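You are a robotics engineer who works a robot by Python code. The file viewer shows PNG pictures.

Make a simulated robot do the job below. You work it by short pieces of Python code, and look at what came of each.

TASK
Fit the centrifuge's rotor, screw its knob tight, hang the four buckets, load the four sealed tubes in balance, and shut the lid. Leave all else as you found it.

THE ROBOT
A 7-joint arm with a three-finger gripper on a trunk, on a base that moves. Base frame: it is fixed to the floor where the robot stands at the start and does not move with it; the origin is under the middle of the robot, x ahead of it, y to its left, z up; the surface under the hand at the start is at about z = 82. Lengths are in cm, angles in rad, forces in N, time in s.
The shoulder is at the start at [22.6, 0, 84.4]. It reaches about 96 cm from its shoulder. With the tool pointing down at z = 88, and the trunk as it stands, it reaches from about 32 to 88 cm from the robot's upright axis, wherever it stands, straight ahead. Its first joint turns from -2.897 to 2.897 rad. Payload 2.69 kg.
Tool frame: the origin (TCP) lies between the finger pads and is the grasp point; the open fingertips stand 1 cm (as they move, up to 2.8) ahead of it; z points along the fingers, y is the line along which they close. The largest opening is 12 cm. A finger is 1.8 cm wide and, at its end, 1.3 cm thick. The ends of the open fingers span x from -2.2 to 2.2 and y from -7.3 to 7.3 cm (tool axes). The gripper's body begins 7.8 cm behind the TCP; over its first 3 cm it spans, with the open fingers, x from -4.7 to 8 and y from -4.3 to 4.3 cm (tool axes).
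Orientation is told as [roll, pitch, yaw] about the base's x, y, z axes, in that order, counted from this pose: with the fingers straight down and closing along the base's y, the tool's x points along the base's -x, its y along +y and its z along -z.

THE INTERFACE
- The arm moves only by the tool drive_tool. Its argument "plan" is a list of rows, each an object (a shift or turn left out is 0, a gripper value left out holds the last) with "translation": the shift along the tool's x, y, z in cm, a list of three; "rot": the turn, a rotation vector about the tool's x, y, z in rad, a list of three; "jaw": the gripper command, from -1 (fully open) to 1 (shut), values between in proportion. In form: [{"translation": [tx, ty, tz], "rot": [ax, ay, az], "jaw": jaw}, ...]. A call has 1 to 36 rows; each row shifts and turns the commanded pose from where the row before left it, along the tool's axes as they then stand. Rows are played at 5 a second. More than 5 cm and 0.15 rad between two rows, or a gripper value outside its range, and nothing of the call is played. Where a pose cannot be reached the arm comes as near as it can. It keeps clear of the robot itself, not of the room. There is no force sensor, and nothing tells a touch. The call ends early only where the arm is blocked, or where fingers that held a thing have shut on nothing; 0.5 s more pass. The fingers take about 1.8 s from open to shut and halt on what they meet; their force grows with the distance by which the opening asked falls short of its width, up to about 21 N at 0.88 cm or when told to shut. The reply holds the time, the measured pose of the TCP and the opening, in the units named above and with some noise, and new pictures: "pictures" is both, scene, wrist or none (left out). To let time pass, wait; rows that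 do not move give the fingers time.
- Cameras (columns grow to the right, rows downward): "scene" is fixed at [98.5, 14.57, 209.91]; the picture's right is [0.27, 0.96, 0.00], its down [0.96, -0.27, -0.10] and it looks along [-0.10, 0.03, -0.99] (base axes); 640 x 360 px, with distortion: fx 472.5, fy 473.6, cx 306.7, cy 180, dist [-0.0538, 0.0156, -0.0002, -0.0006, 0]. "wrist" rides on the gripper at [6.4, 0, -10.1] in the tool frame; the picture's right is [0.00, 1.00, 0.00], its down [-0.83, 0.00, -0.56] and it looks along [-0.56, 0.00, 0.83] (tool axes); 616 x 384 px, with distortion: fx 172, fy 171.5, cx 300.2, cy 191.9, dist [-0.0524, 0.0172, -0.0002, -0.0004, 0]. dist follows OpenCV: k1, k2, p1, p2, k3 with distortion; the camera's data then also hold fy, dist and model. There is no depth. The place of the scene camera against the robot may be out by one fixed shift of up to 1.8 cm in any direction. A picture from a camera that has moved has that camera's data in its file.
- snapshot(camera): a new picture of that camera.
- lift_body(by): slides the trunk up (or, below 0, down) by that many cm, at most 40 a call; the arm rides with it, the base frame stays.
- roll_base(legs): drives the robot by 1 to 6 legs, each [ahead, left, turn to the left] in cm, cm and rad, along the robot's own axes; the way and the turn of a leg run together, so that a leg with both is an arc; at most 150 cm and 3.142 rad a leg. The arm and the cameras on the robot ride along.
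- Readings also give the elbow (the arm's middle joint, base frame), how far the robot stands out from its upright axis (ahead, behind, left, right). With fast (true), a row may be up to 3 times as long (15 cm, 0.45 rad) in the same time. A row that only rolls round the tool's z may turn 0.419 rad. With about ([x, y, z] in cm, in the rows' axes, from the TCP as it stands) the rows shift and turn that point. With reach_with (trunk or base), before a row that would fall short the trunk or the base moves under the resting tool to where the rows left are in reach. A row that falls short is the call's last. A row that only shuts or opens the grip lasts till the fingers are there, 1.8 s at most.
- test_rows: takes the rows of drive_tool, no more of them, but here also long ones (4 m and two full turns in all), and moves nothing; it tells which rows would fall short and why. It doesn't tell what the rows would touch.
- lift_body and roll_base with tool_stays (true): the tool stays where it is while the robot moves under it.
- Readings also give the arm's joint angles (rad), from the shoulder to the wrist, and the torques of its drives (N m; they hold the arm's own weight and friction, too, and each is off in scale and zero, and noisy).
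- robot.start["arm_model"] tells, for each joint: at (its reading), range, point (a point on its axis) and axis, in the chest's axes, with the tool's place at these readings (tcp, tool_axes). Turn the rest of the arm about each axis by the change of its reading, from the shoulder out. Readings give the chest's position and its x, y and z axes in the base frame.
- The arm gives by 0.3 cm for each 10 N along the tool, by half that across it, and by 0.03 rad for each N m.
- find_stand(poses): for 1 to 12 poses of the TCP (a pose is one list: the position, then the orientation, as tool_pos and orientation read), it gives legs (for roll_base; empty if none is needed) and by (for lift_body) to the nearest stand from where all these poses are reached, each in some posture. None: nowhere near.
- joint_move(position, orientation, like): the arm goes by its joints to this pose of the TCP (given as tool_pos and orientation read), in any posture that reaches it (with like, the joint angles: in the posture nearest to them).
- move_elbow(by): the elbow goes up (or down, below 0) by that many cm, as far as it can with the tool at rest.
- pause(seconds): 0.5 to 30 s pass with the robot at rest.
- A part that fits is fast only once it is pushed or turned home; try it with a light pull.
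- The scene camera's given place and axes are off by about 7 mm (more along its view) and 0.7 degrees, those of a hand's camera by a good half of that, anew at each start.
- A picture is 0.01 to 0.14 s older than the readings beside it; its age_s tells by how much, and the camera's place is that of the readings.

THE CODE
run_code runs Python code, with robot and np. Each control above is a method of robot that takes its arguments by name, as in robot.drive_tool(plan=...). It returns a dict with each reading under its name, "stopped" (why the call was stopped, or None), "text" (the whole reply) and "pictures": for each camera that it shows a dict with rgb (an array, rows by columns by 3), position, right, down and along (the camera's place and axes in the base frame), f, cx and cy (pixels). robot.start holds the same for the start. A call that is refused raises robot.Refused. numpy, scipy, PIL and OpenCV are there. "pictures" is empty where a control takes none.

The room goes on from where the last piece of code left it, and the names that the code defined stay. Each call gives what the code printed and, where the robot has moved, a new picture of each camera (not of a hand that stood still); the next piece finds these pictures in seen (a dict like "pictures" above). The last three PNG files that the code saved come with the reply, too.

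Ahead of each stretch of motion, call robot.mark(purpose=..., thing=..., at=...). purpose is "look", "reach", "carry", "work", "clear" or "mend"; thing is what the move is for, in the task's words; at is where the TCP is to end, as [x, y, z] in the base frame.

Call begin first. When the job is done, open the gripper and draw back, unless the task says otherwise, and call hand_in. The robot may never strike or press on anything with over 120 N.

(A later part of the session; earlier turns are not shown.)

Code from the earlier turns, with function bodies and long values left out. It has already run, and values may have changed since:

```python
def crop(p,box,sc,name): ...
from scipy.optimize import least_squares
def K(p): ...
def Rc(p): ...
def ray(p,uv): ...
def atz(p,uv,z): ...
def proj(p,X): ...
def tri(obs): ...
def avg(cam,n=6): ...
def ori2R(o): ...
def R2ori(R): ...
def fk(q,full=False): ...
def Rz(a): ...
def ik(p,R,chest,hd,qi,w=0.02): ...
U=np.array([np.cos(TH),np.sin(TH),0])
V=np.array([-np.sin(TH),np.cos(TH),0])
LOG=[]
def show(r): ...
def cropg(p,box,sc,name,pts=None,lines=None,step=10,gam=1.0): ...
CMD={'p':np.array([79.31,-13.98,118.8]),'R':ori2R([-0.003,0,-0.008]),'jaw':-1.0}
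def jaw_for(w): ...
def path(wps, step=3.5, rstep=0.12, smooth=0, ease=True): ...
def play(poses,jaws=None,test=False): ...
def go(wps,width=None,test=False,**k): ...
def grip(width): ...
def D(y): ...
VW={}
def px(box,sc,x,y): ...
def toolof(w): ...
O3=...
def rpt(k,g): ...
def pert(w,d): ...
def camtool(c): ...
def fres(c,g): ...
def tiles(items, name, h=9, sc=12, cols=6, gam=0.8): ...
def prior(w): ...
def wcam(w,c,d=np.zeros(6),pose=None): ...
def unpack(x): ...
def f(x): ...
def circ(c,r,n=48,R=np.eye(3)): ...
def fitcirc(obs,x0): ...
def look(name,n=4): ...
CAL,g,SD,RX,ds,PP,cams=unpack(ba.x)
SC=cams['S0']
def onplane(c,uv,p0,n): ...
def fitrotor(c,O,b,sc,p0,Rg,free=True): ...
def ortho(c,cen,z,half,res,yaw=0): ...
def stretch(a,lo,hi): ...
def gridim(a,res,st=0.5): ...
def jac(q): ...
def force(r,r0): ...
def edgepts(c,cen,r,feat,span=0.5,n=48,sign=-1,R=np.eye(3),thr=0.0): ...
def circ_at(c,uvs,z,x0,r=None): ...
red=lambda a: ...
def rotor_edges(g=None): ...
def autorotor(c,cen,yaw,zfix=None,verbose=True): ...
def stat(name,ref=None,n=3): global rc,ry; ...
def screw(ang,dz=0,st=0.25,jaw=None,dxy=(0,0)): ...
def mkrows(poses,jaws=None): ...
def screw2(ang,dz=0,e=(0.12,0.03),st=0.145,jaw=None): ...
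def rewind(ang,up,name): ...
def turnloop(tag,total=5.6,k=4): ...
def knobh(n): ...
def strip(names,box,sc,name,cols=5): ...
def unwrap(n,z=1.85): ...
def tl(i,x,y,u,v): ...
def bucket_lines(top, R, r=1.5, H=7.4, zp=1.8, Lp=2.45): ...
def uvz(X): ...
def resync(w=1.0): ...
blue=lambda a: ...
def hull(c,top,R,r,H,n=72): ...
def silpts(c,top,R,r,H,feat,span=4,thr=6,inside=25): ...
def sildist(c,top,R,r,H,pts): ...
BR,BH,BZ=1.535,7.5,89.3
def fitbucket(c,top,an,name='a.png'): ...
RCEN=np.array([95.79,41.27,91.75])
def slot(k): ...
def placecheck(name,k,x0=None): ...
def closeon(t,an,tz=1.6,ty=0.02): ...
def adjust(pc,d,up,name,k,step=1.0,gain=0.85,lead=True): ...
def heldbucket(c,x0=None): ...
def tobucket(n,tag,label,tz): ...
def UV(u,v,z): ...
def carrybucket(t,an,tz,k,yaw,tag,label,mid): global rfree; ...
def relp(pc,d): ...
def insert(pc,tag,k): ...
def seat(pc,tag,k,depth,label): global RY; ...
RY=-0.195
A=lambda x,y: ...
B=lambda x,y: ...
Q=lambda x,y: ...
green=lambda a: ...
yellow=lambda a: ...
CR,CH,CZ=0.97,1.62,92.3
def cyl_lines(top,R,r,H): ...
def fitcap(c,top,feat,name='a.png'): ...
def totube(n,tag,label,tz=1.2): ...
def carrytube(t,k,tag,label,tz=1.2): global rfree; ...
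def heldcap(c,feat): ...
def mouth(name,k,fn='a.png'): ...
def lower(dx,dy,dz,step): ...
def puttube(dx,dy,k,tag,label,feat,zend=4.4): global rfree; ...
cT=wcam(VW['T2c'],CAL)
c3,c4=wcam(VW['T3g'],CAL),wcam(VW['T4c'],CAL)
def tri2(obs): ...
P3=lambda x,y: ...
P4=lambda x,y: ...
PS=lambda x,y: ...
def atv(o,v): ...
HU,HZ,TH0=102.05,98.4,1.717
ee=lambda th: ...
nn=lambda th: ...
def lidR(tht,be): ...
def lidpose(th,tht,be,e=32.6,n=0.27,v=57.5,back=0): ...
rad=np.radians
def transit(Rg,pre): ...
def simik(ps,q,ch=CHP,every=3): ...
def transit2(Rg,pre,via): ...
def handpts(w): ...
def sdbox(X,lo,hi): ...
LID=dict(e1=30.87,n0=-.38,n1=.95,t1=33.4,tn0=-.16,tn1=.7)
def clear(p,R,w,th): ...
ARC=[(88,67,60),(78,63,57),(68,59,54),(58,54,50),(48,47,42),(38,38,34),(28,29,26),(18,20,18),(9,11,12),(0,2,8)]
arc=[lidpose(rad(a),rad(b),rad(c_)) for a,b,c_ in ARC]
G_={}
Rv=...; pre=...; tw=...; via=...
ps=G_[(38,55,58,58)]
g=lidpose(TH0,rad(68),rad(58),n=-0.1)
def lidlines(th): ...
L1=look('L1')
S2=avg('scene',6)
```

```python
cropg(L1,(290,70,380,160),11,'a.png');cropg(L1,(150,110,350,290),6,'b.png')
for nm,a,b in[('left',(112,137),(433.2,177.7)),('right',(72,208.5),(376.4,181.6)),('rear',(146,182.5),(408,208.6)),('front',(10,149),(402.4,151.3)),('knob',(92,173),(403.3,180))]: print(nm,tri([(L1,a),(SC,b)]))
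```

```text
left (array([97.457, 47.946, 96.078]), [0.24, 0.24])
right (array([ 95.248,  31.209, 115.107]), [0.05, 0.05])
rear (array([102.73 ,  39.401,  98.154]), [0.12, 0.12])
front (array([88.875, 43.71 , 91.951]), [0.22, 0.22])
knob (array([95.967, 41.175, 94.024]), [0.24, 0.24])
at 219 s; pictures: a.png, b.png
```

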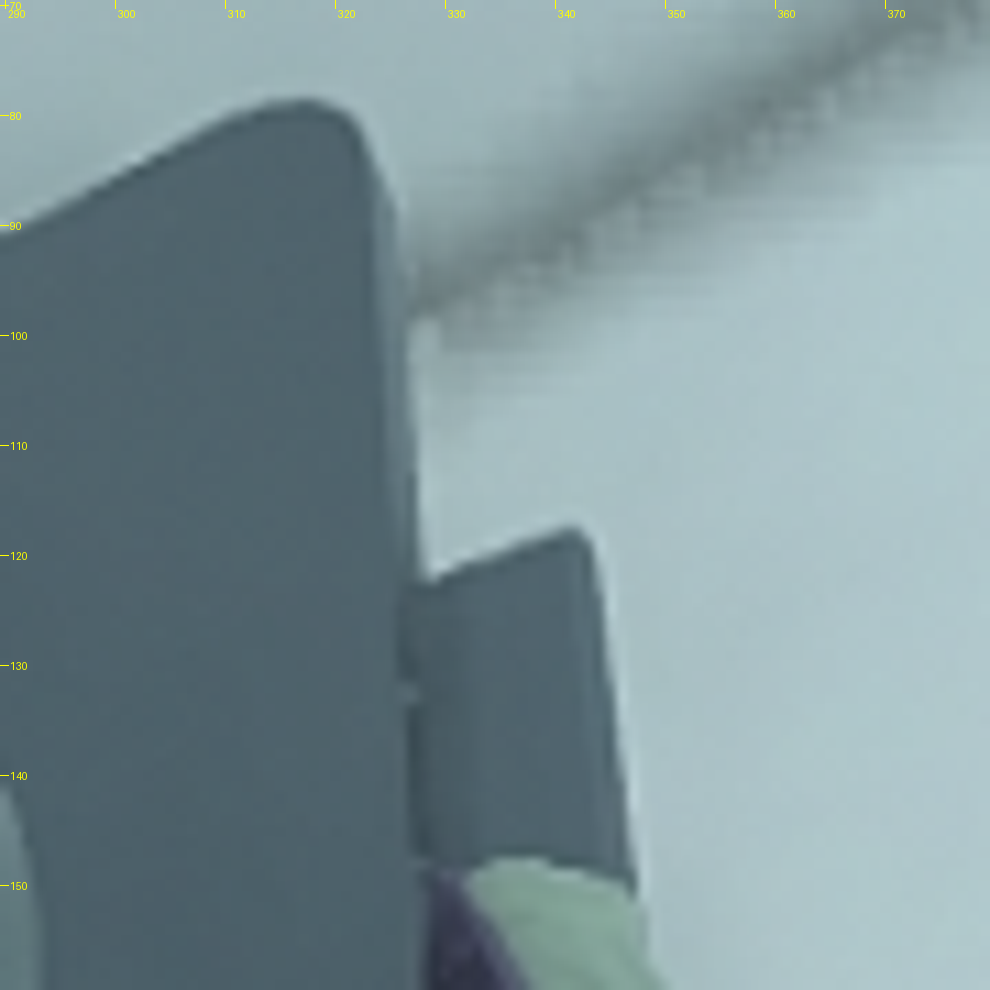

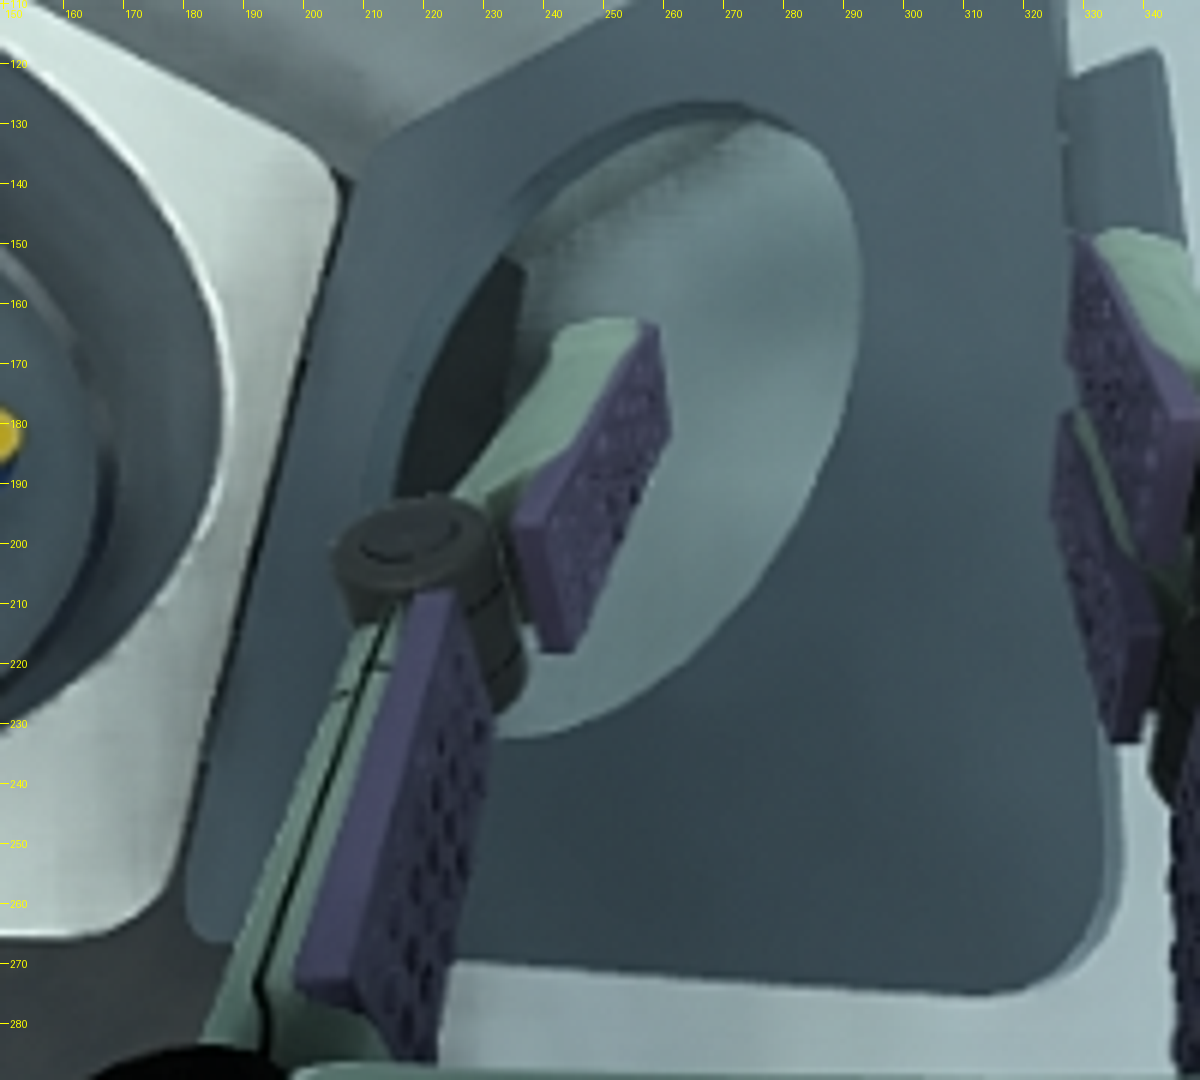

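```python
for k,a,b in[(1,(112,137),(433.2,177.7)),(3,(72,208.5),(376.4,181.6)),(0,(146,182.5),(408,208.6)),(2,(10,149),(402.4,151.3))]:
    X=slot(k)+[0,0,4];print(k,proj(L1,X)[0]-a,proj(SC,X)[0]-b)
PA=lambda x,y:(L1,px((290,70),11,x,y));PB=lambda x,y:(L1,px((150,110),6,x,y))
E={}
for nm,o in dict(inner=[PA(388,450),PB(1103,850),PS(500,465)],outer=[PA(416,450),PB(1124,850),PS(500,526)],tip=[PA(606,700),PS(750,489)],tipo=[PA(617,700),PS(754,531)],low=[PB(262,540),PB(215,740),P3(85,0),P4(400,665),PS(600,150)]).items():
    E[nm]=tri2(o)[0];print(nm,tri2(o))
d=E['inner']-E['low'];print('length',np.linalg.norm(d),'angle',np.arctan2(d[1],-d[0]))
print('tab corner',uvz(tri([PA(588,524),PS(1232,446)])[0]))
print('body front',tri2([(c4,(390,60)),(cT,(440,135)),(wcam(VW['T1c'],CAL),(440,150)),(wcam(VW['T4g'],CAL),(460,140))]))
```

```text
1 [-4.443 -1.857] [ 0.021 -0.372]
3 [-5.639  0.087] [-0.331  0.179]
0 [-3.359 -0.073] [-0.526 -0.156]
2 [-13.384  -3.071] [-0.435 -0.346]
inner (array([105.99 , 130.086]), array([-0.015,  0.015, -0.   ]))
outer (array([107.277, 129.858]), array([-0.02,  0.02, -0.  ]))
tip (array([106.581, 132.455]), array([0., 0.]))
tipo (array([107.455, 132.275]), array([-0., -0.]))
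low (array([101.978,  98.802]), array([-0.196, -0.211, -0.009,  0.142,  0.309]))
length 31.539456369388777 angle 1.6983617449989417
tab corner [106.694  63.192 132.449]
body front (array([72.416, 99.492]), array([ 0.07 , -0.405,  0.131,  0.208]))
at 219 s; pictures: none, as the robot has not moved
```

```python
L=[circ(slot(k)+[0,0,4],CR) for k in range(4)]+[circ(slot(k)+[0,0,1],BR) for k in range(4)]+[circ(RCEN+[0,0,2.2],1.6)]
cropg(L1,(0,100,220,280),6,'a.png',lines=L,pts=np.array([rpt(k,RX[4:9]) for k in O3])@Rz(RY).T+RCEN,step=20)
print(L1['position'],toolof(VW['L1'])[0],R2ori(toolof(VW['L1'])[1]),L1['tp']);pf,Rf=fk(LOG[-1]['joint angles']);CA=np.array(LOG[-1]['chest axes']).T;print(CA@pf+LOG[-1]['chest position'],R2ori(CA@Rf))
```

```text
[ 95.682  27.379 138.946] [104.654  30.111 131.845] [ 1.146  0.533 -0.919] [104.735  30.138 131.723]
[104.668  30.247 131.698] [ 1.146  0.537 -0.918]
at 219 s; pictures: a.png
```

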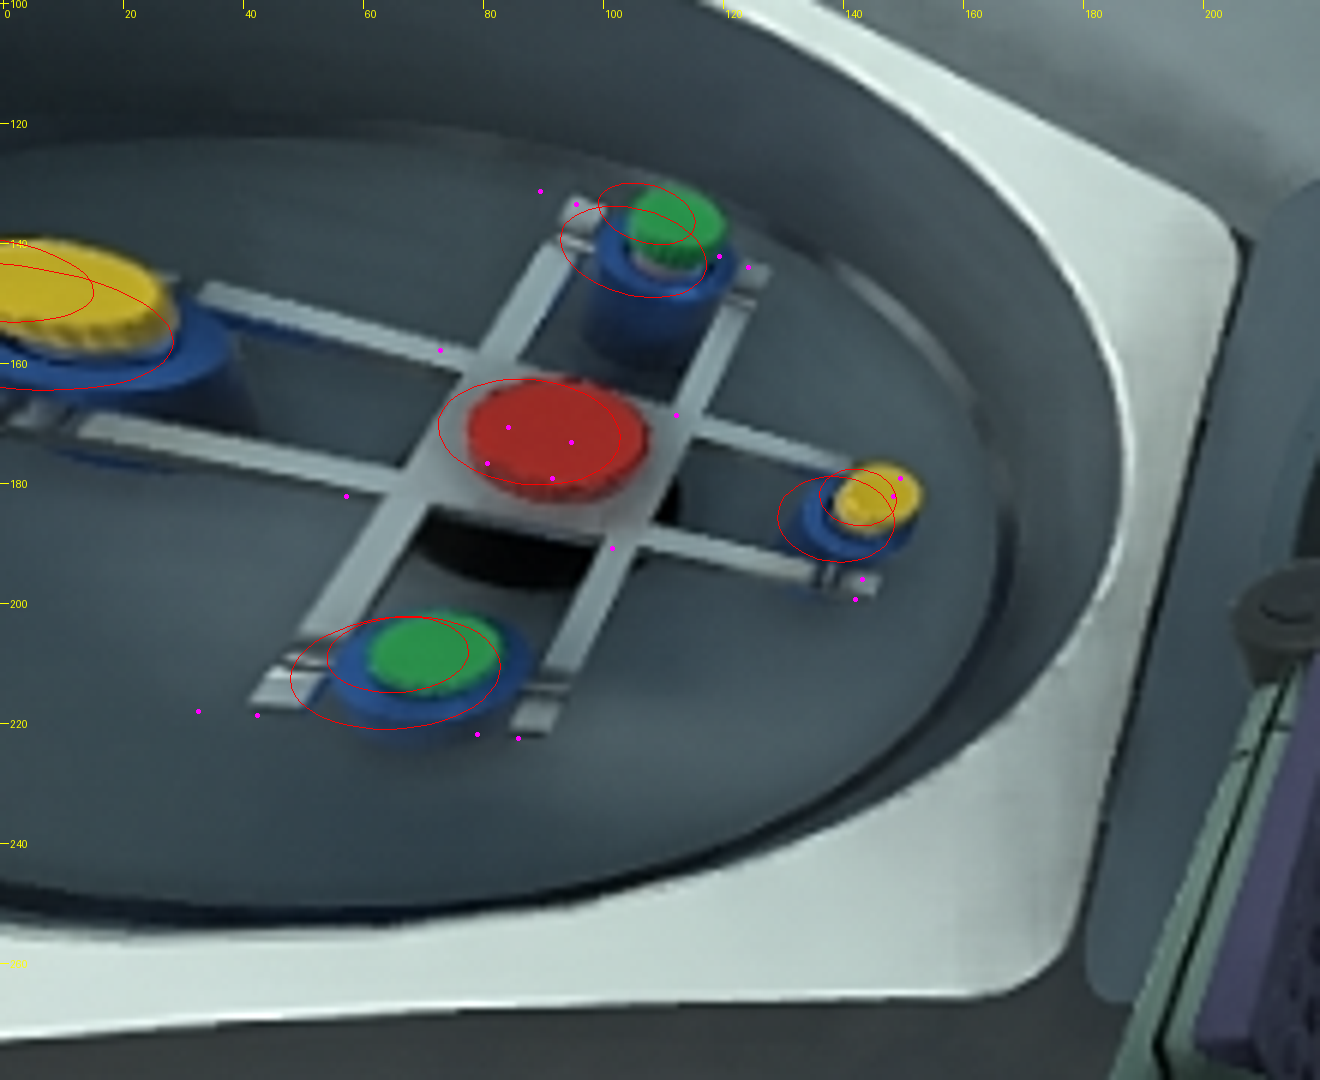

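```python
bb=(0,100);Rr=Rz(RY)
OL={('c',-1,-1):(386,493),('c',1,-1):(637,544),('c',1,1):(703,416),('c',-1,1):(479,355),('bo',-1,-1):(248,703),('bi',-1,-1):(302,708),('bi',1,-1):(510,729),('bo',1,-1):(551,734),('bo',-1,1):(574,196),('bo',1,1):(773,269),('ao',1,-1):(874,597),('ai',1,-1):(882,578)}
X=np.array([rpt(k,RX[4:9]) for k in OL])@Rr.T+RCEN;uv=np.array([px(bb,6,*v) for v in OL.values()])
rr=least_squares(lambda d:np.r_[(proj(pert(L1,d),X)-uv).ravel()/.5,d[:3]/.4,d[3:]/.005],np.zeros(6));print(rr.x,uvz(rr.x[:3]),np.abs(rr.fun).max())
L1c=pert(L1,rr.x);PA=lambda x,y:(L1c,px((290,70),11,x,y));PB=lambda x,y:(L1c,px((150,110),6,x,y))
for nm,o in dict(inner=[PA(388,450),PB(1103,850),PS(500,465)],outer=[PA(416,450),PB(1124,850),PS(500,526)],tip=[PA(606,700),PS(750,489)],tipo=[PA(617,700),PS(754,531)],low=[PB(262,540),PB(215,740),P3(85,0),P4(400,665),PS(600,150)]).items():
    E[nm]=tri2(o)[0];print(nm,tri2(o))
d=E['inner']-E['low'];print('length',np.linalg.norm(d),'angle',np.arctan2(d[1],-d[0]))
print('front edge',uvz(atz(cT,(440,135),98)),uvz(atz(SC,(400,114),98)),uvz(atz(c4,(400,50),98)))
```

```text
[-0.38  -0.145  0.152 -0.001  0.003  0.005] [-0.347 -0.214  0.152] 1.0116895231838536
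inner (array([106.01 , 129.949]), array([ 0.021, -0.021, -0.   ]))
outer (array([107.298, 129.725]), array([ 0.017, -0.017, -0.   ]))
tip (array([106.594, 132.373]), array([-0., -0.]))
tipo (array([107.469, 132.191]), array([0., 0.]))
low (array([101.684,  98.955]), array([ 0.02 , -0.033, -0.098,  0.091,  0.024]))
length 31.294315342026238 angle 1.709486630215858
front edge [71.714 49.482 98.   ] [70.691 58.421 98.   ] [71.087 50.036 98.   ]
at 219 s; pictures: none, as the robot has not moved
```

```python
HU,HZ,TH0=102.1+0.3,98.5-0.1,1.71
def en(q): 
    y=np.array(q)-[102.1,98.5];return y@[-np.cos(TH0),np.sin(TH0)],y@[np.sin(TH0),np.cos(TH0)]
print({k:np.round(en(v),2) for k,v in E.items()})
LID.update(e1=31.68,n0=-.48,n1=.84,t1=34.15,tn0=-.23,tn1=.66);EG=33.35
pre=lidpose(TH0,rad(58),rad(58),e=35.0,v=50.5,n=-1);g=lidpose(TH0,rad(68),rad(58),e=EG,n=-0.1,v=58)
ps=path([(CMD['p']+3*U+[0,0,1.6],CMD['R']),pre,g],step=2.8,smooth=0.7)
cl=[min(v[0] for v in clear(p,R,5.5,TH0).values()) for p,R in ps];tr=robot.test_rows(plan=mkrows(ps))['text'];print(cl,tr)
if min(cl)>1.1 and tr.startswith('every'):
    r=play(ps);L2=look('L2');cropg(L2,(180,30,420,290),4,'a.png',lines=lidlines(TH0),step=20)
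```

```text
{'inner': array([31.69, -0.49]), 'outer': array([31.64,  0.82]), 'tip': array([34.17, -0.25]), 'tipo': array([34.11,  0.64]), 'low': array([ 0.39, -0.48])}
[4.37, 3.53, 3.09, 2.78, 1.88, 1.59, 1.44, 1.36] every row is in reach
{'stopped': None, 'clock': 220.8, 'tool_pos': [115.24, 35.55, 132.45], 'orientation': [0.645, 0.904, -1.22], 'gripper_width': 5.48, 'joint angles': [-0.56, 2.152, 1.316, 0.787, 2.398, 1.824, -1.501], 'joint torques': [-0.08, 18.99, -7.96, -1.5, 1.06, -0.61, 0.0], 'elbow': [78.17, 25.29, 123.95], 'chest position': [41.17, 12.67, 103.42]}
  cmd [115.213  35.481 132.375] [ 0.651  0.905 -1.219] err [0.027 0.069 0.075] [-0.002  0.003  0.004]
at 221 s; pictures: scene, wrist, a.png
```

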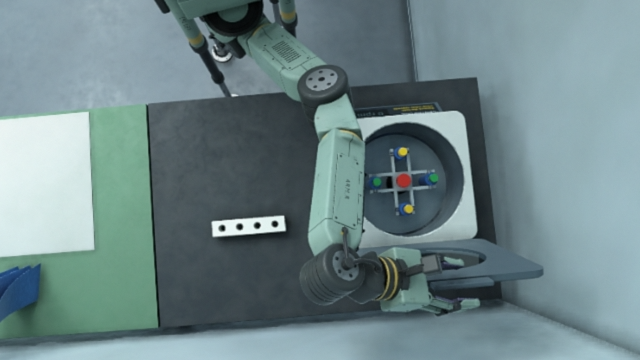

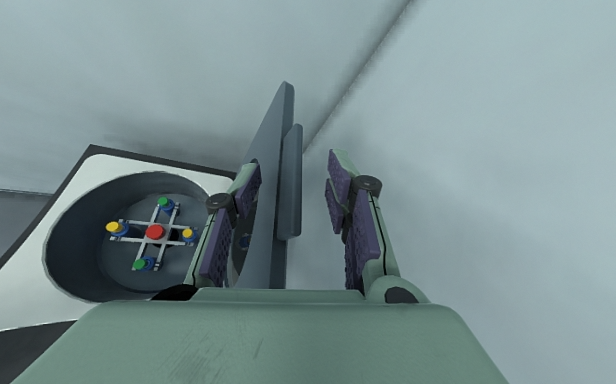

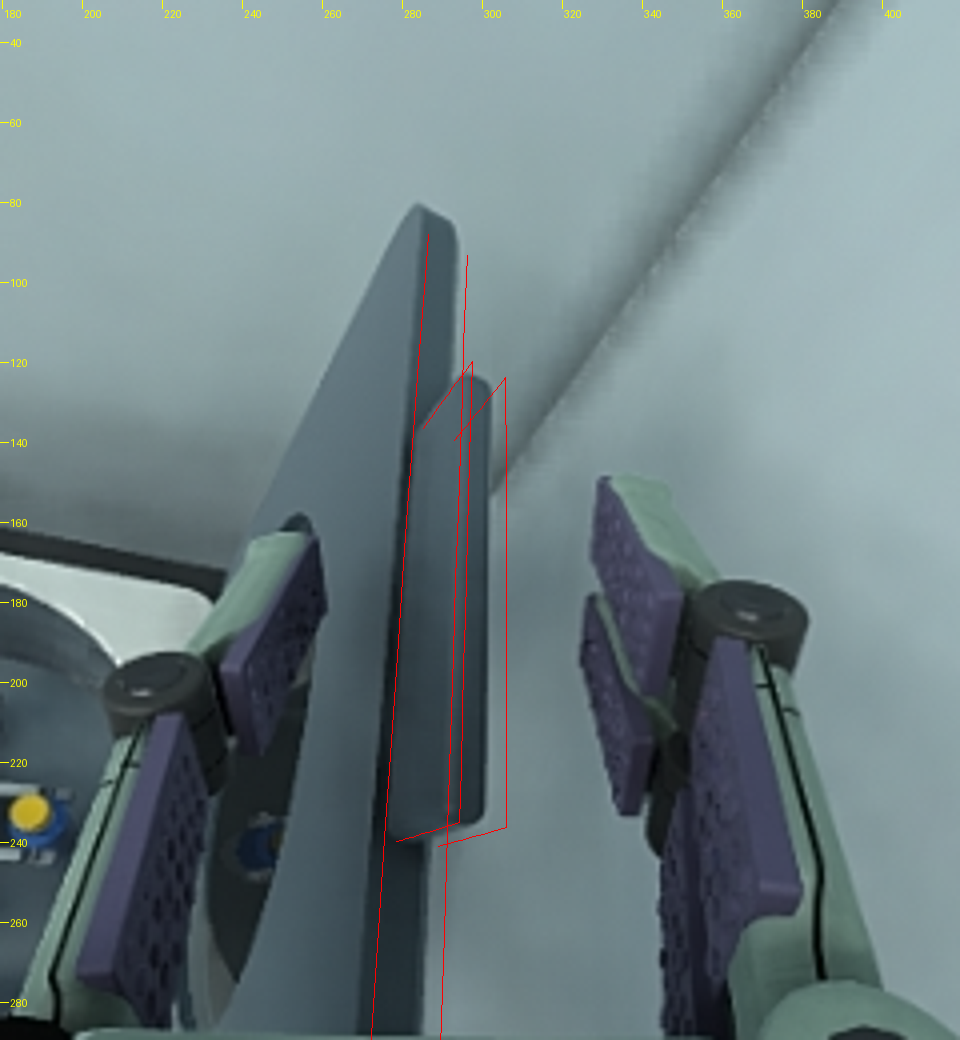

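```python
HU-=0.15;HZ-=0.1
AT=np.array([(98,68,58),(88,66,58),(78,63,57),(68,59,54),(58,54,50),(48,47,42),(38,38,34),(28,29,26),(18,20,18),(9,11,12),(0,2,8),(-5,-3,8)])[::-1]
def arcpose(a,n=None,e=None):
    return lidpose(rad(a),rad(np.interp(a,AT[:,0],AT[:,1])),rad(np.interp(a,AT[:,0],AT[:,2])),e=EG if e is None else e,n=np.interp(a,[68,98],[.15,-.1]) if n is None else n,v=58)
robot.mark(purpose='work',thing='lid',at=[float(v) for v in arcpose(0)[0]])
A=[98,97,95,92,89,86,83,80,76,72,69,68];Wd=[3.3]*5+[2.9]*3+[2.4]*4
ps=[arcpose(a) for a in A];print(robot.test_rows(plan=mkrows(ps))['text'])
print([(clear(p,R,w,rad(a))['thumb'][0],clear(p,R,w,rad(a))['two'][0]) for (p,R),w,a in zip(ps,Wd,A)])
r=play(ps,[jaw_for(w) for w in Wd])
L3=look('L3');cropg(L3,(180,30,420,290),4,'a.png',lines=lidlines(rad(68)),step=20)
```

```text
every row is in reach
[(0.4, 0.59), (0.42, 0.6), (0.46, 0.63), (0.51, 0.67), (0.56, 0.71), (0.42, 0.55), (0.46, 0.59), (0.49, 0.64), (0.31, 0.45), (0.35, 0.51), (0.38, 0.56), (0.39, 0.57)]
{'stopped': None, 'clock': 223.7, 'tool_pos': [98.2, 38.63, 130.17], 'orientation': [0.796, 0.769, -1.144], 'gripper_width': 2.39, 'joint angles': [-1.232, 2.061, 0.909, 1.656, 2.122, 2.009, -1.834], 'joint torques': [0.54, 13.26, -11.54, -4.81, 1.14, -0.61, 0.05], 'elbow': [64.21, 40.66, 122.42], 'chest position': [41.17, 12.66, 103.39]}
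  cmd [ 98.3    38.774 130.235] [ 0.796  0.766 -1.142] err [-0.1   -0.144 -0.065] [ 0.002  0.001 -0.002]
at 224 s; pictures: scene, wrist, a.png
```

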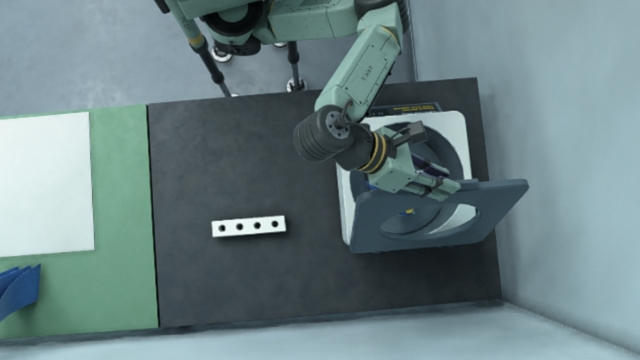

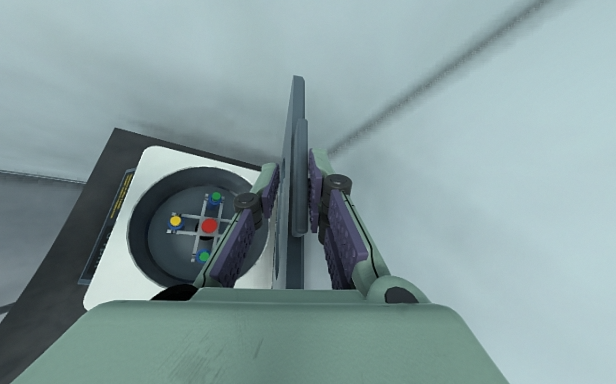

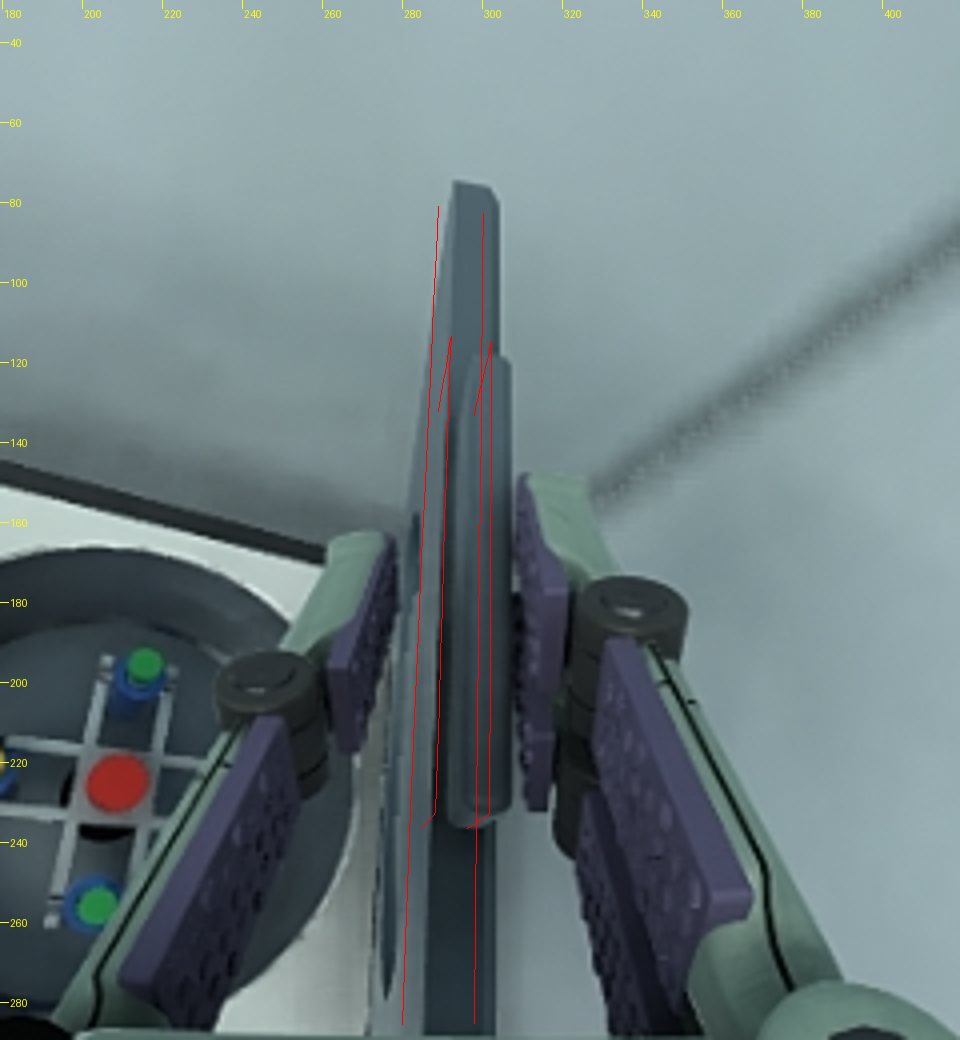

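```python
A=[66,62,58,54,50,46,42,38,35,33];ps=[arcpose(a) for a in A];tr=robot.test_rows(plan=mkrows(ps+[arcpose(a) for a in range(30,-1,-3)]))['text'];print(tr)
r=play(ps)
L4=look('L4');cropg(L4,(180,30,420,290),4,'a.png',lines=lidlines(rad(33)),step=20);print(uvz(np.array(r['elbow'])))
```

```text
every row is in reach
{'stopped': None, 'clock': 226.1, 'tool_pos': [82.22, 42.28, 117.69], 'orientation': [1.049, 0.283, -1.309], 'gripper_width': 2.45, 'joint angles': [-1.874, 1.473, 0.585, 2.316, 1.751, 1.607, -1.97], 'joint torques': [0.88, 13.37, -9.79, -5.64, 0.84, -1.33, 0.04], 'elbow': [42.45, 47.46, 102.5], 'chest position': [41.17, 12.67, 103.39]}
  cmd [ 82.366  42.403 117.498] [ 1.05  0.28 -1.31] err [-0.146 -0.123  0.192] [0.003 0.002 0.001]
[ 32.832  54.557 102.5  ]
at 226 s; pictures: scene, wrist, a.png
```

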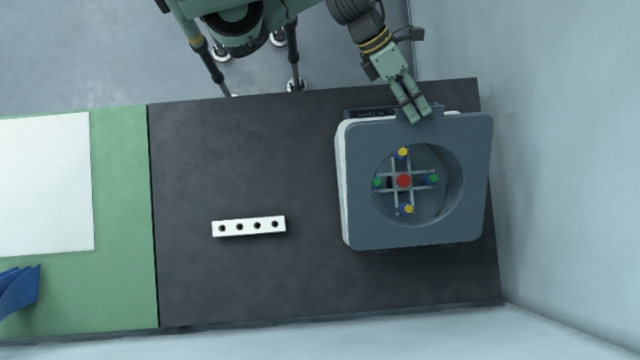

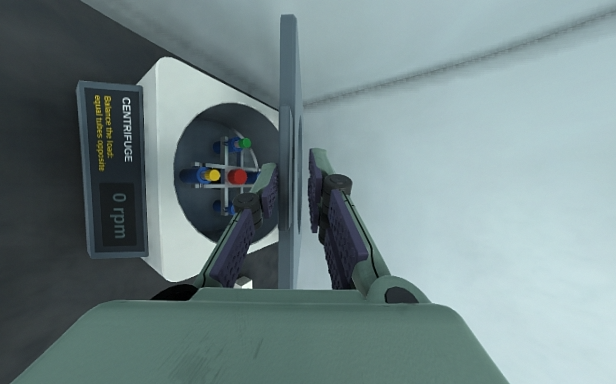

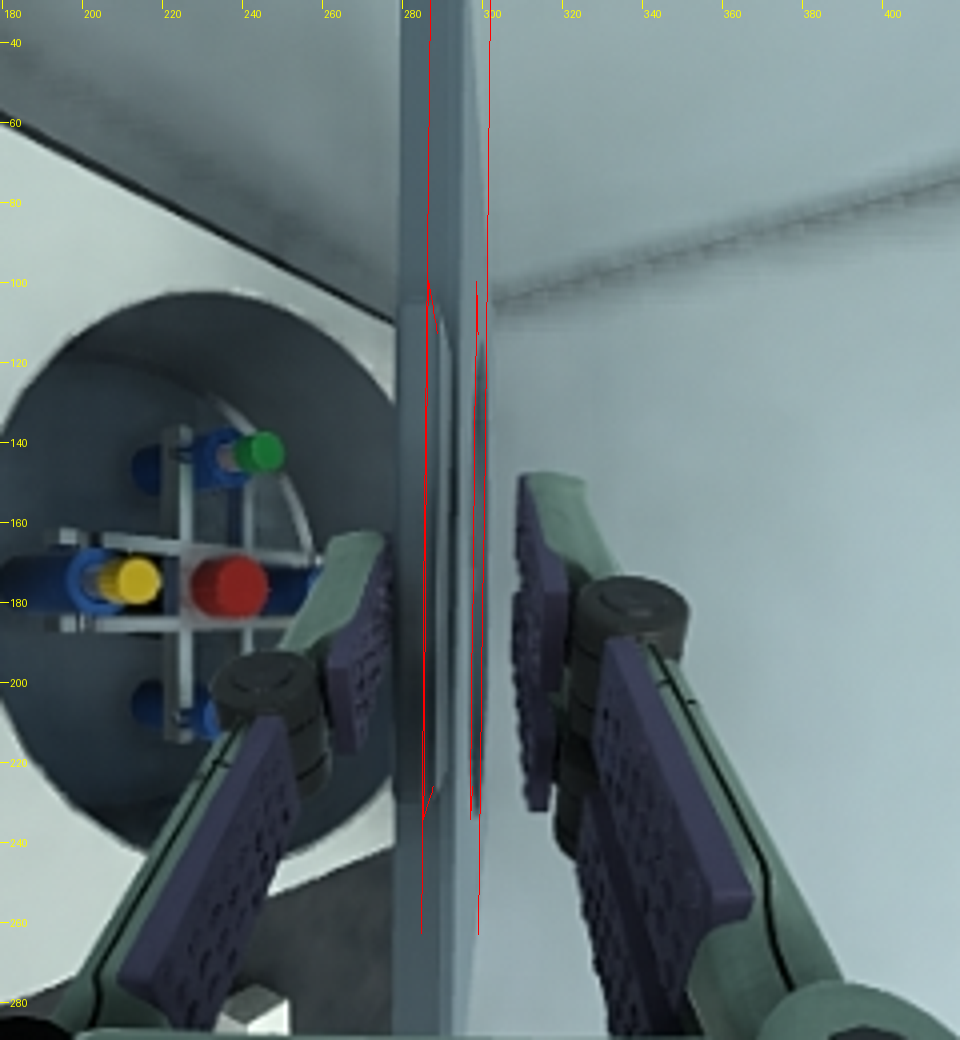

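```python
cropg(L4,(255,0,335,130),8,'a.png',gam=.7);cropg(L4,(255,190,335,290),8,'b.png',gam=.7)
def tabpos(c,a,b,Wt):
    o,d1=ray(c,a);_,d2=ray(c,b);s_=np.linalg.lstsq(np.c_[d1,-d2],Wt*V,rcond=None)[0];M=o+(d1*s_[0]+d2*s_[1])/2;return uvz(M),np.hypot(M@U-HU,M[2]-HZ),c['tR'].T@(M-c['tp'])
for c_,a,b in[(L2,(298,123.3),(296,235.3)),(L3,(302,117.8),(300.5,235)),(L4,(283,104.8),(282,229.7))]: print(tabpos(c_,a,b,9.7))
for uv in[(143,100),(145,180),(147,245)]: print('body front',uvz(atz(L4,uv,98)))
print(tri2([(L4,(145,180)),(L3,(109,226)),(L2,(55,232))]))
S3=avg('scene',3);cropg(S3,(370,80,470,150),10,'c.png')
```

```text
(array([106.977,  58.337, 132.289]), np.float64(34.315817075267624), array([0.707, 0.3  , 1.775]))
(array([ 89.894,  58.191, 130.376]), np.float64(34.3733594060243), array([0.952, 0.614, 1.646]))
(array([ 73.698,  58.577, 116.193]), np.float64(33.69593959641668), array([ 0.709, -0.847,  2.137]))
body front [69.915 67.022 98.   ]
body front [69.869 57.558 98.   ]
body front [69.776 49.551 98.   ]
(array([70.532, 93.885]), array([-0.344,  0.929, -0.659]))
at 226 s; pictures: a.png, b.png, c.png
```

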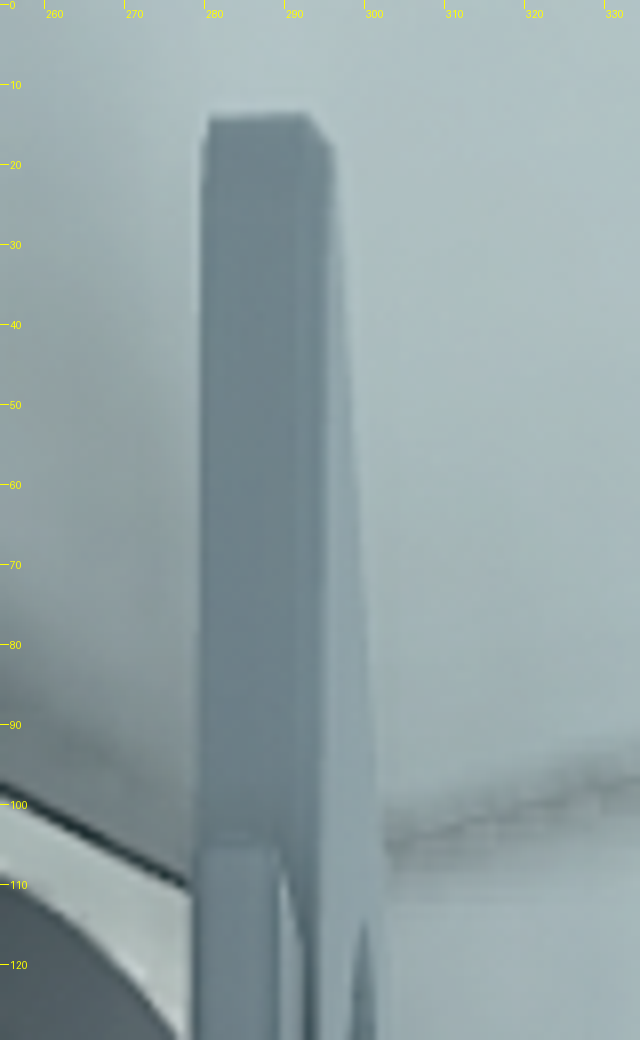

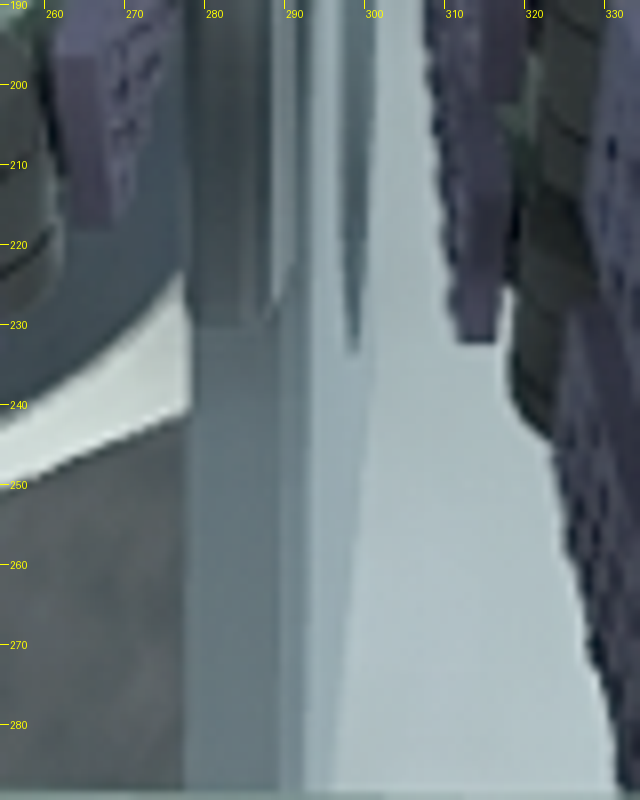

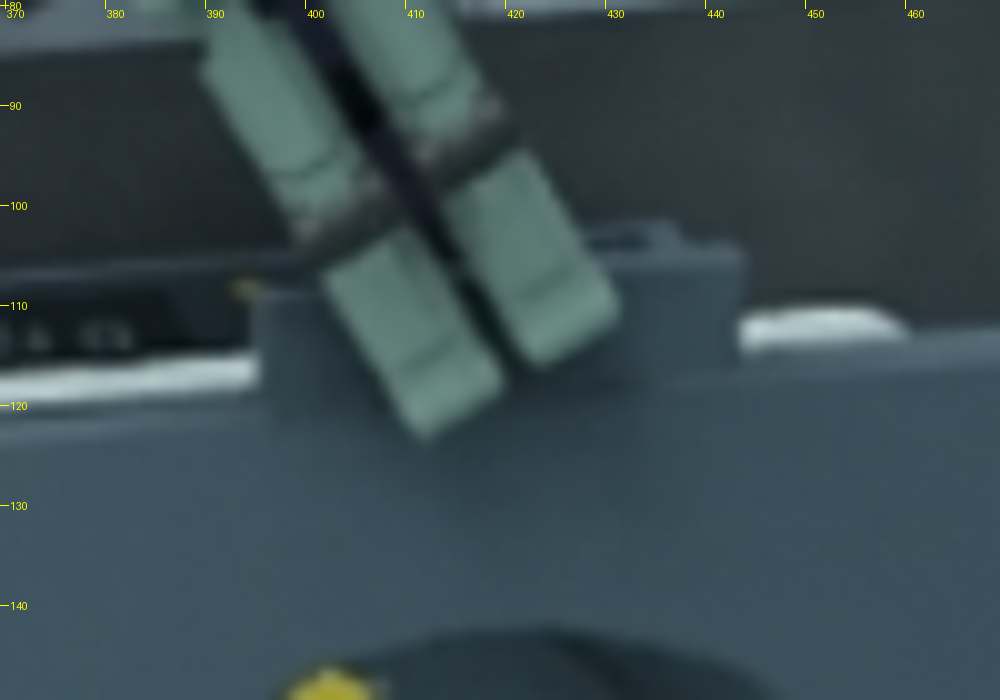

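```python
A=[31,28,25,22,19,16,13,10,8,7];ps=[arcpose(a,e=np.interp(a,[7,25,33],[32.9,33.05,33.35])) for a in A];print(robot.test_rows(plan=mkrows(ps))['text'])
r=play(ps);EG=32.9
L5=look('L5');cropg(L5,(180,30,420,290),4,'a.png',lines=lidlines(rad(6)),step=20,gam=.8);print(uvz(np.array(r['elbow'])))
S3=avg('scene',3);cropg(S3,(350,70,450,140),10,'c.png')
```

```text
every row is in reach
{'stopped': None, 'clock': 228.9, 'tool_pos': [77.35, 43.89, 102.86], 'orientation': [1.417, 0.035, -1.567], 'gripper_width': 2.45, 'joint angles': [-1.962, 0.504, 0.51, 2.44, 1.63, 1.47, -1.306], 'joint torques': [0.68, 11.0, -4.14, 3.94, -0.41, -2.0, 0.02], 'elbow': [45.19, 31.9, 73.63], 'chest position': [41.17, 12.67, 103.45]}
  cmd [ 77.349  43.952 102.75 ] [ 1.417  0.03  -1.567] err [ 0.001 -0.062  0.11 ] [ 0.005 -0.     0.   ]
[38.432 39.784 73.63 ]
at 229 s; pictures: scene, wrist, a.png, c.png
```

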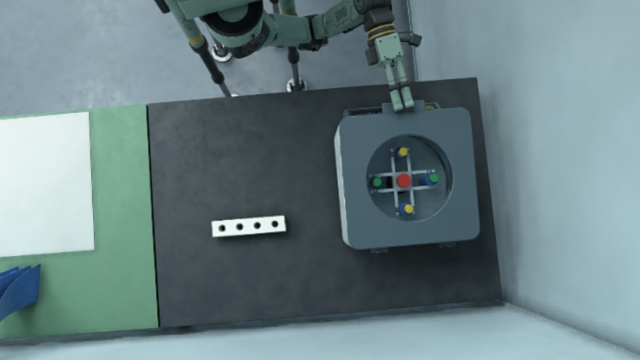

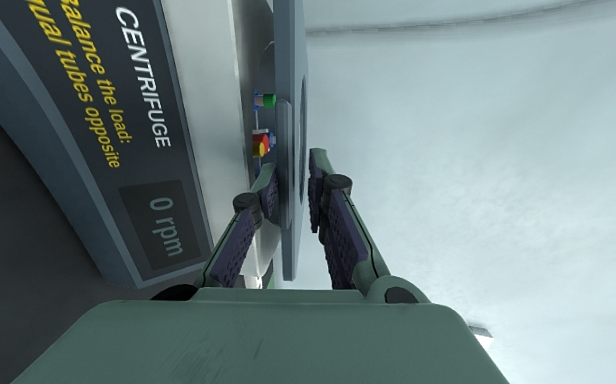

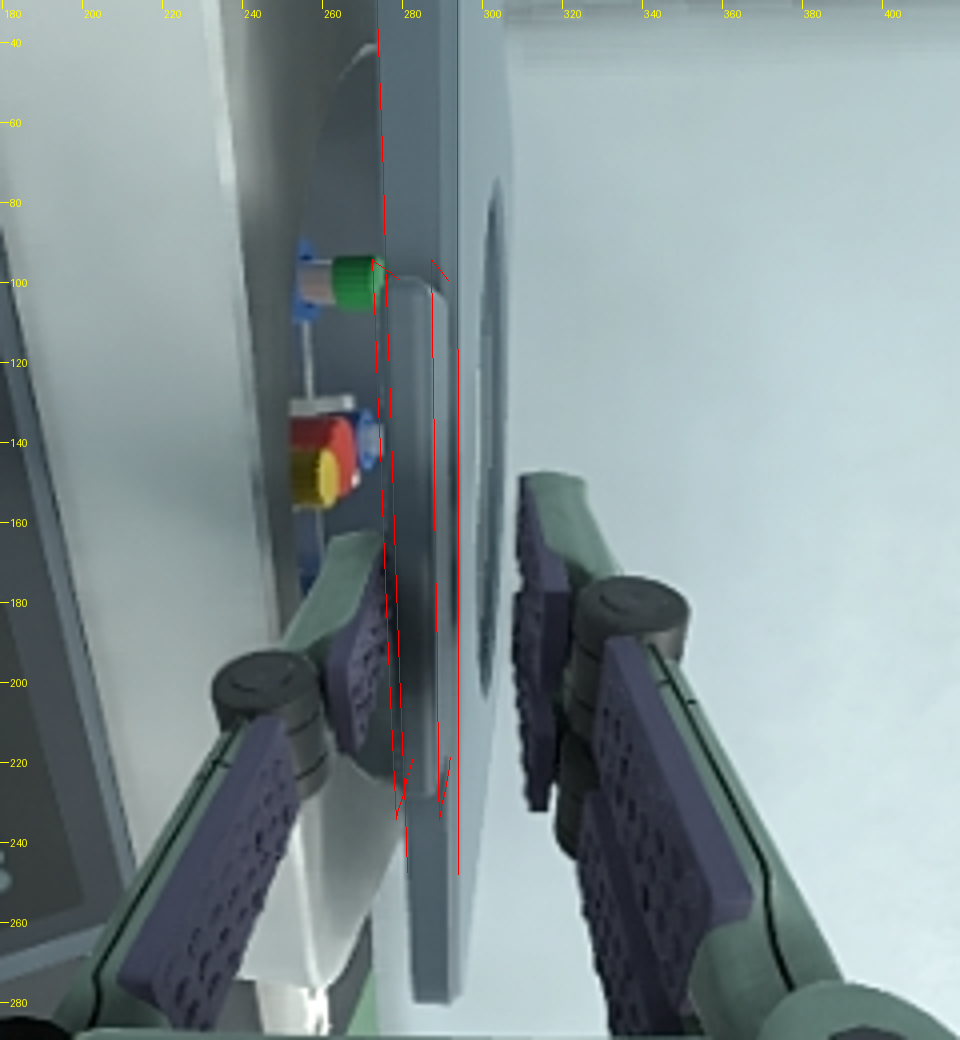

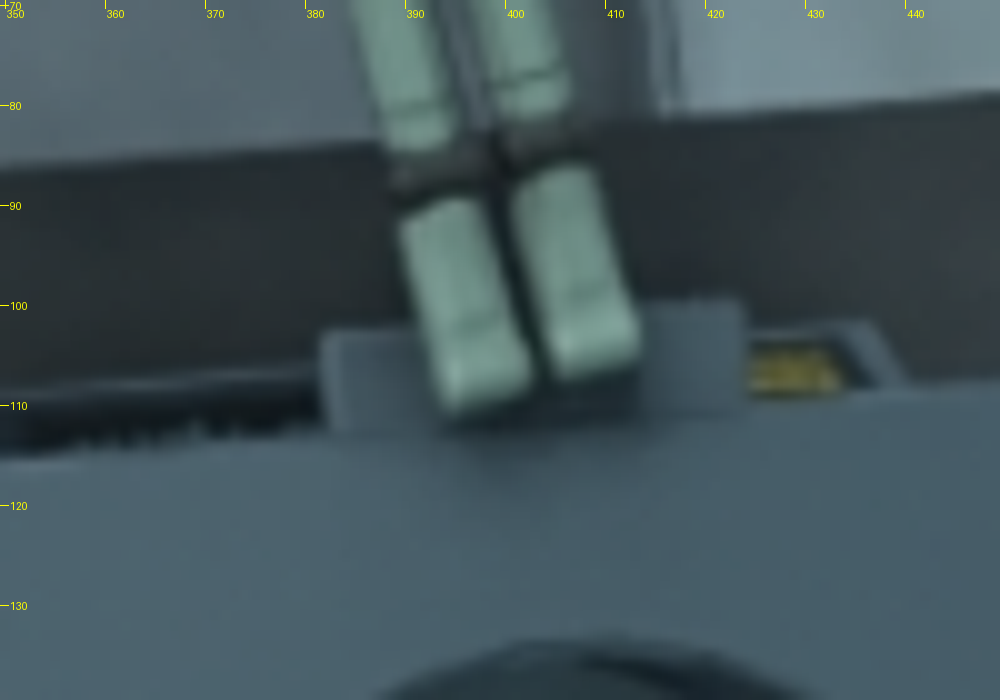

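```python
EG=33.05;ps=[arcpose(a) for a in[5.5,4,2.7,1.6,0.8,0.1,-0.5]];print(robot.test_rows(plan=mkrows(ps+[arcpose(-2)]))['text'])
r=play(ps);rfree=r
L6=look('L6');cropg(L6,(180,30,420,290),4,'a.png',lines=lidlines(0),step=20,gam=.8);print(uvz(np.array(r['elbow'])),force(r,LOG[-2]))
```

```text
every row is in reach
{'stopped': None, 'clock': 230.7, 'tool_pos': [76.89, 44.08, 98.41], 'orientation': [1.544, 0.009, -1.62], 'gripper_width': 2.4, 'joint angles': [-1.983, 0.274, 0.504, 2.388, 1.552, 1.463, -1.052], 'joint torques': [0.31, 8.52, -2.64, 6.86, -0.88, -1.52, 0.06], 'elbow': [47.76, 24.76, 69.42], 'chest position': [41.17, 12.66, 103.45]}
  cmd [76.923 44.137 98.211] [ 1.545  0.004 -1.619] err [-0.033 -0.057  0.199] [ 0.005  0.001 -0.001]
[42.291 33.25  69.42 ] [ 1.234 11.674  3.156 -0.059  0.526 -2.101]
at 231 s; pictures: scene, wrist, a.png
```

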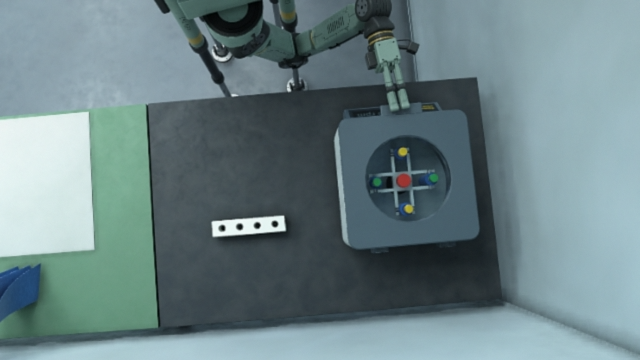

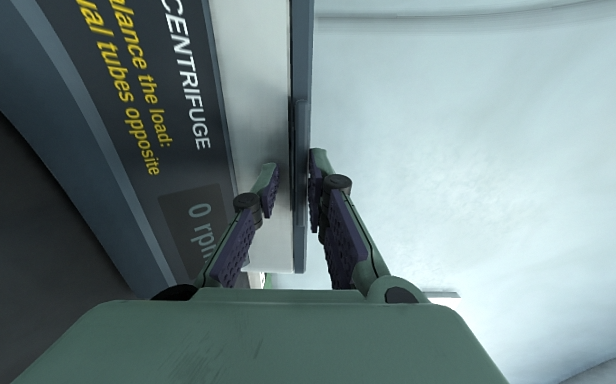

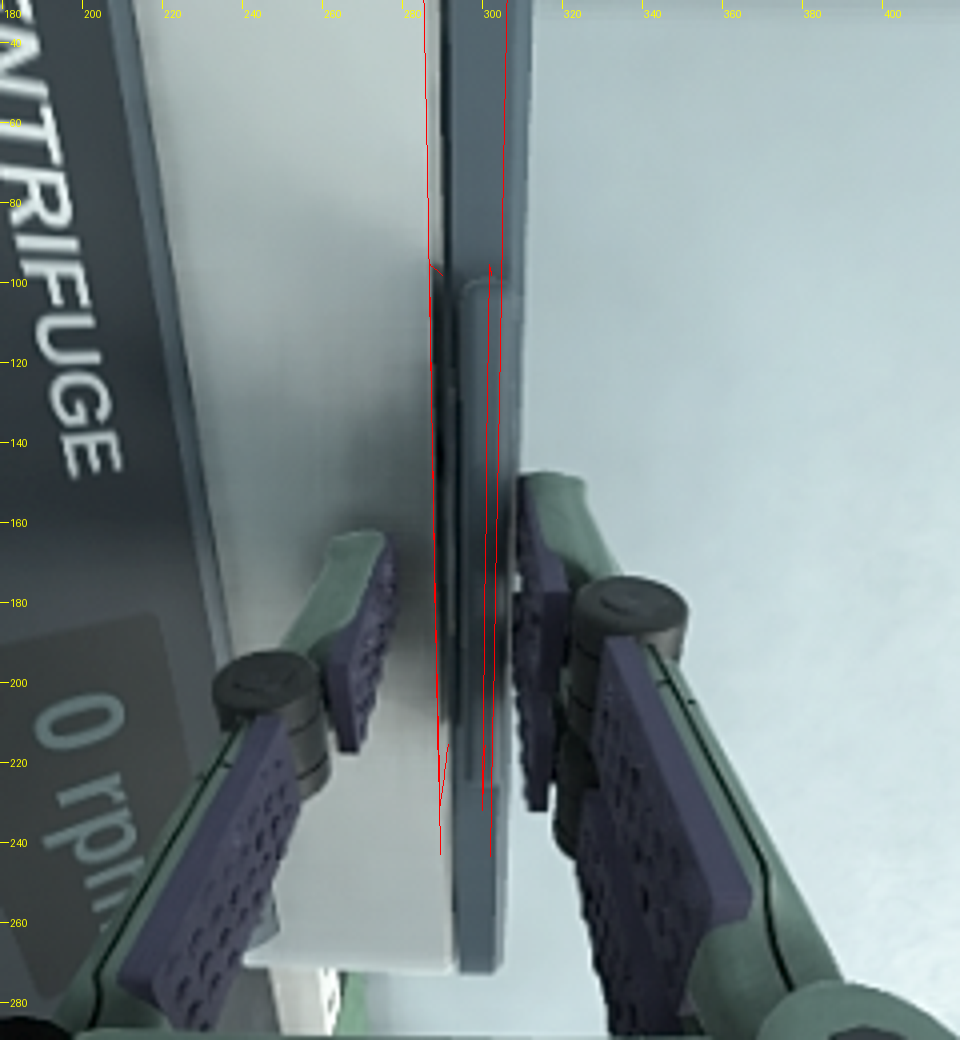

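```python
p=CMD['p'].copy();R=CMD['R']
r=play([(p+[0,0,-.25],R),(p+[0,0,-.5],R)]);print(force(r,rfree))
L7=look('L7')
def seam(c):
    a=c['rgb'].astype(float).mean(2);return np.round(a[20:60,280:320].mean(0)).astype(int)
print(seam(L6));print(seam(L7));strip(['L6','L7'],(265,0,335,130),8,'a.png',cols=2)
```

```text
{'stopped': None, 'clock': 231.3, 'tool_pos': [76.85, 44.09, 98.01], 'orientation': [1.552, 0.007, -1.619], 'gripper_width': 2.64, 'joint angles': [-1.983, 0.26, 0.504, 2.384, 1.55, 1.463, -1.038], 'joint torques': [0.42, 6.9, -1.69, 3.75, 0.35, 0.65, 0.19], 'elbow': [47.83, 24.09, 69.53], 'chest position': [41.13, 12.63, 103.47]}
  cmd [76.923 44.137 97.711] [ 1.545  0.004 -1.619] err [-0.073 -0.047  0.299] [ 0.003 -0.007  0.   ]
[-0.248 -3.127 10.462 -0.111 -0.023  0.772]
[187 188 188 188 188 190 177 152 152 144  34  23  51  81  77  77  78  78  78  78  78  78  78  78  78  78  78  77  85  97  98  95 100 161 171 168 168
 168 167 166]
[185 185 186 186 186 187 186 186 187 177 153 157 160  31  23  45  78  75  75  76  78  78  78  78  78  78  78  78  78  78  77  81  95  94  91 105 155
 168 166 166]
at 231 s; pictures: scene, wrist, a.png
```

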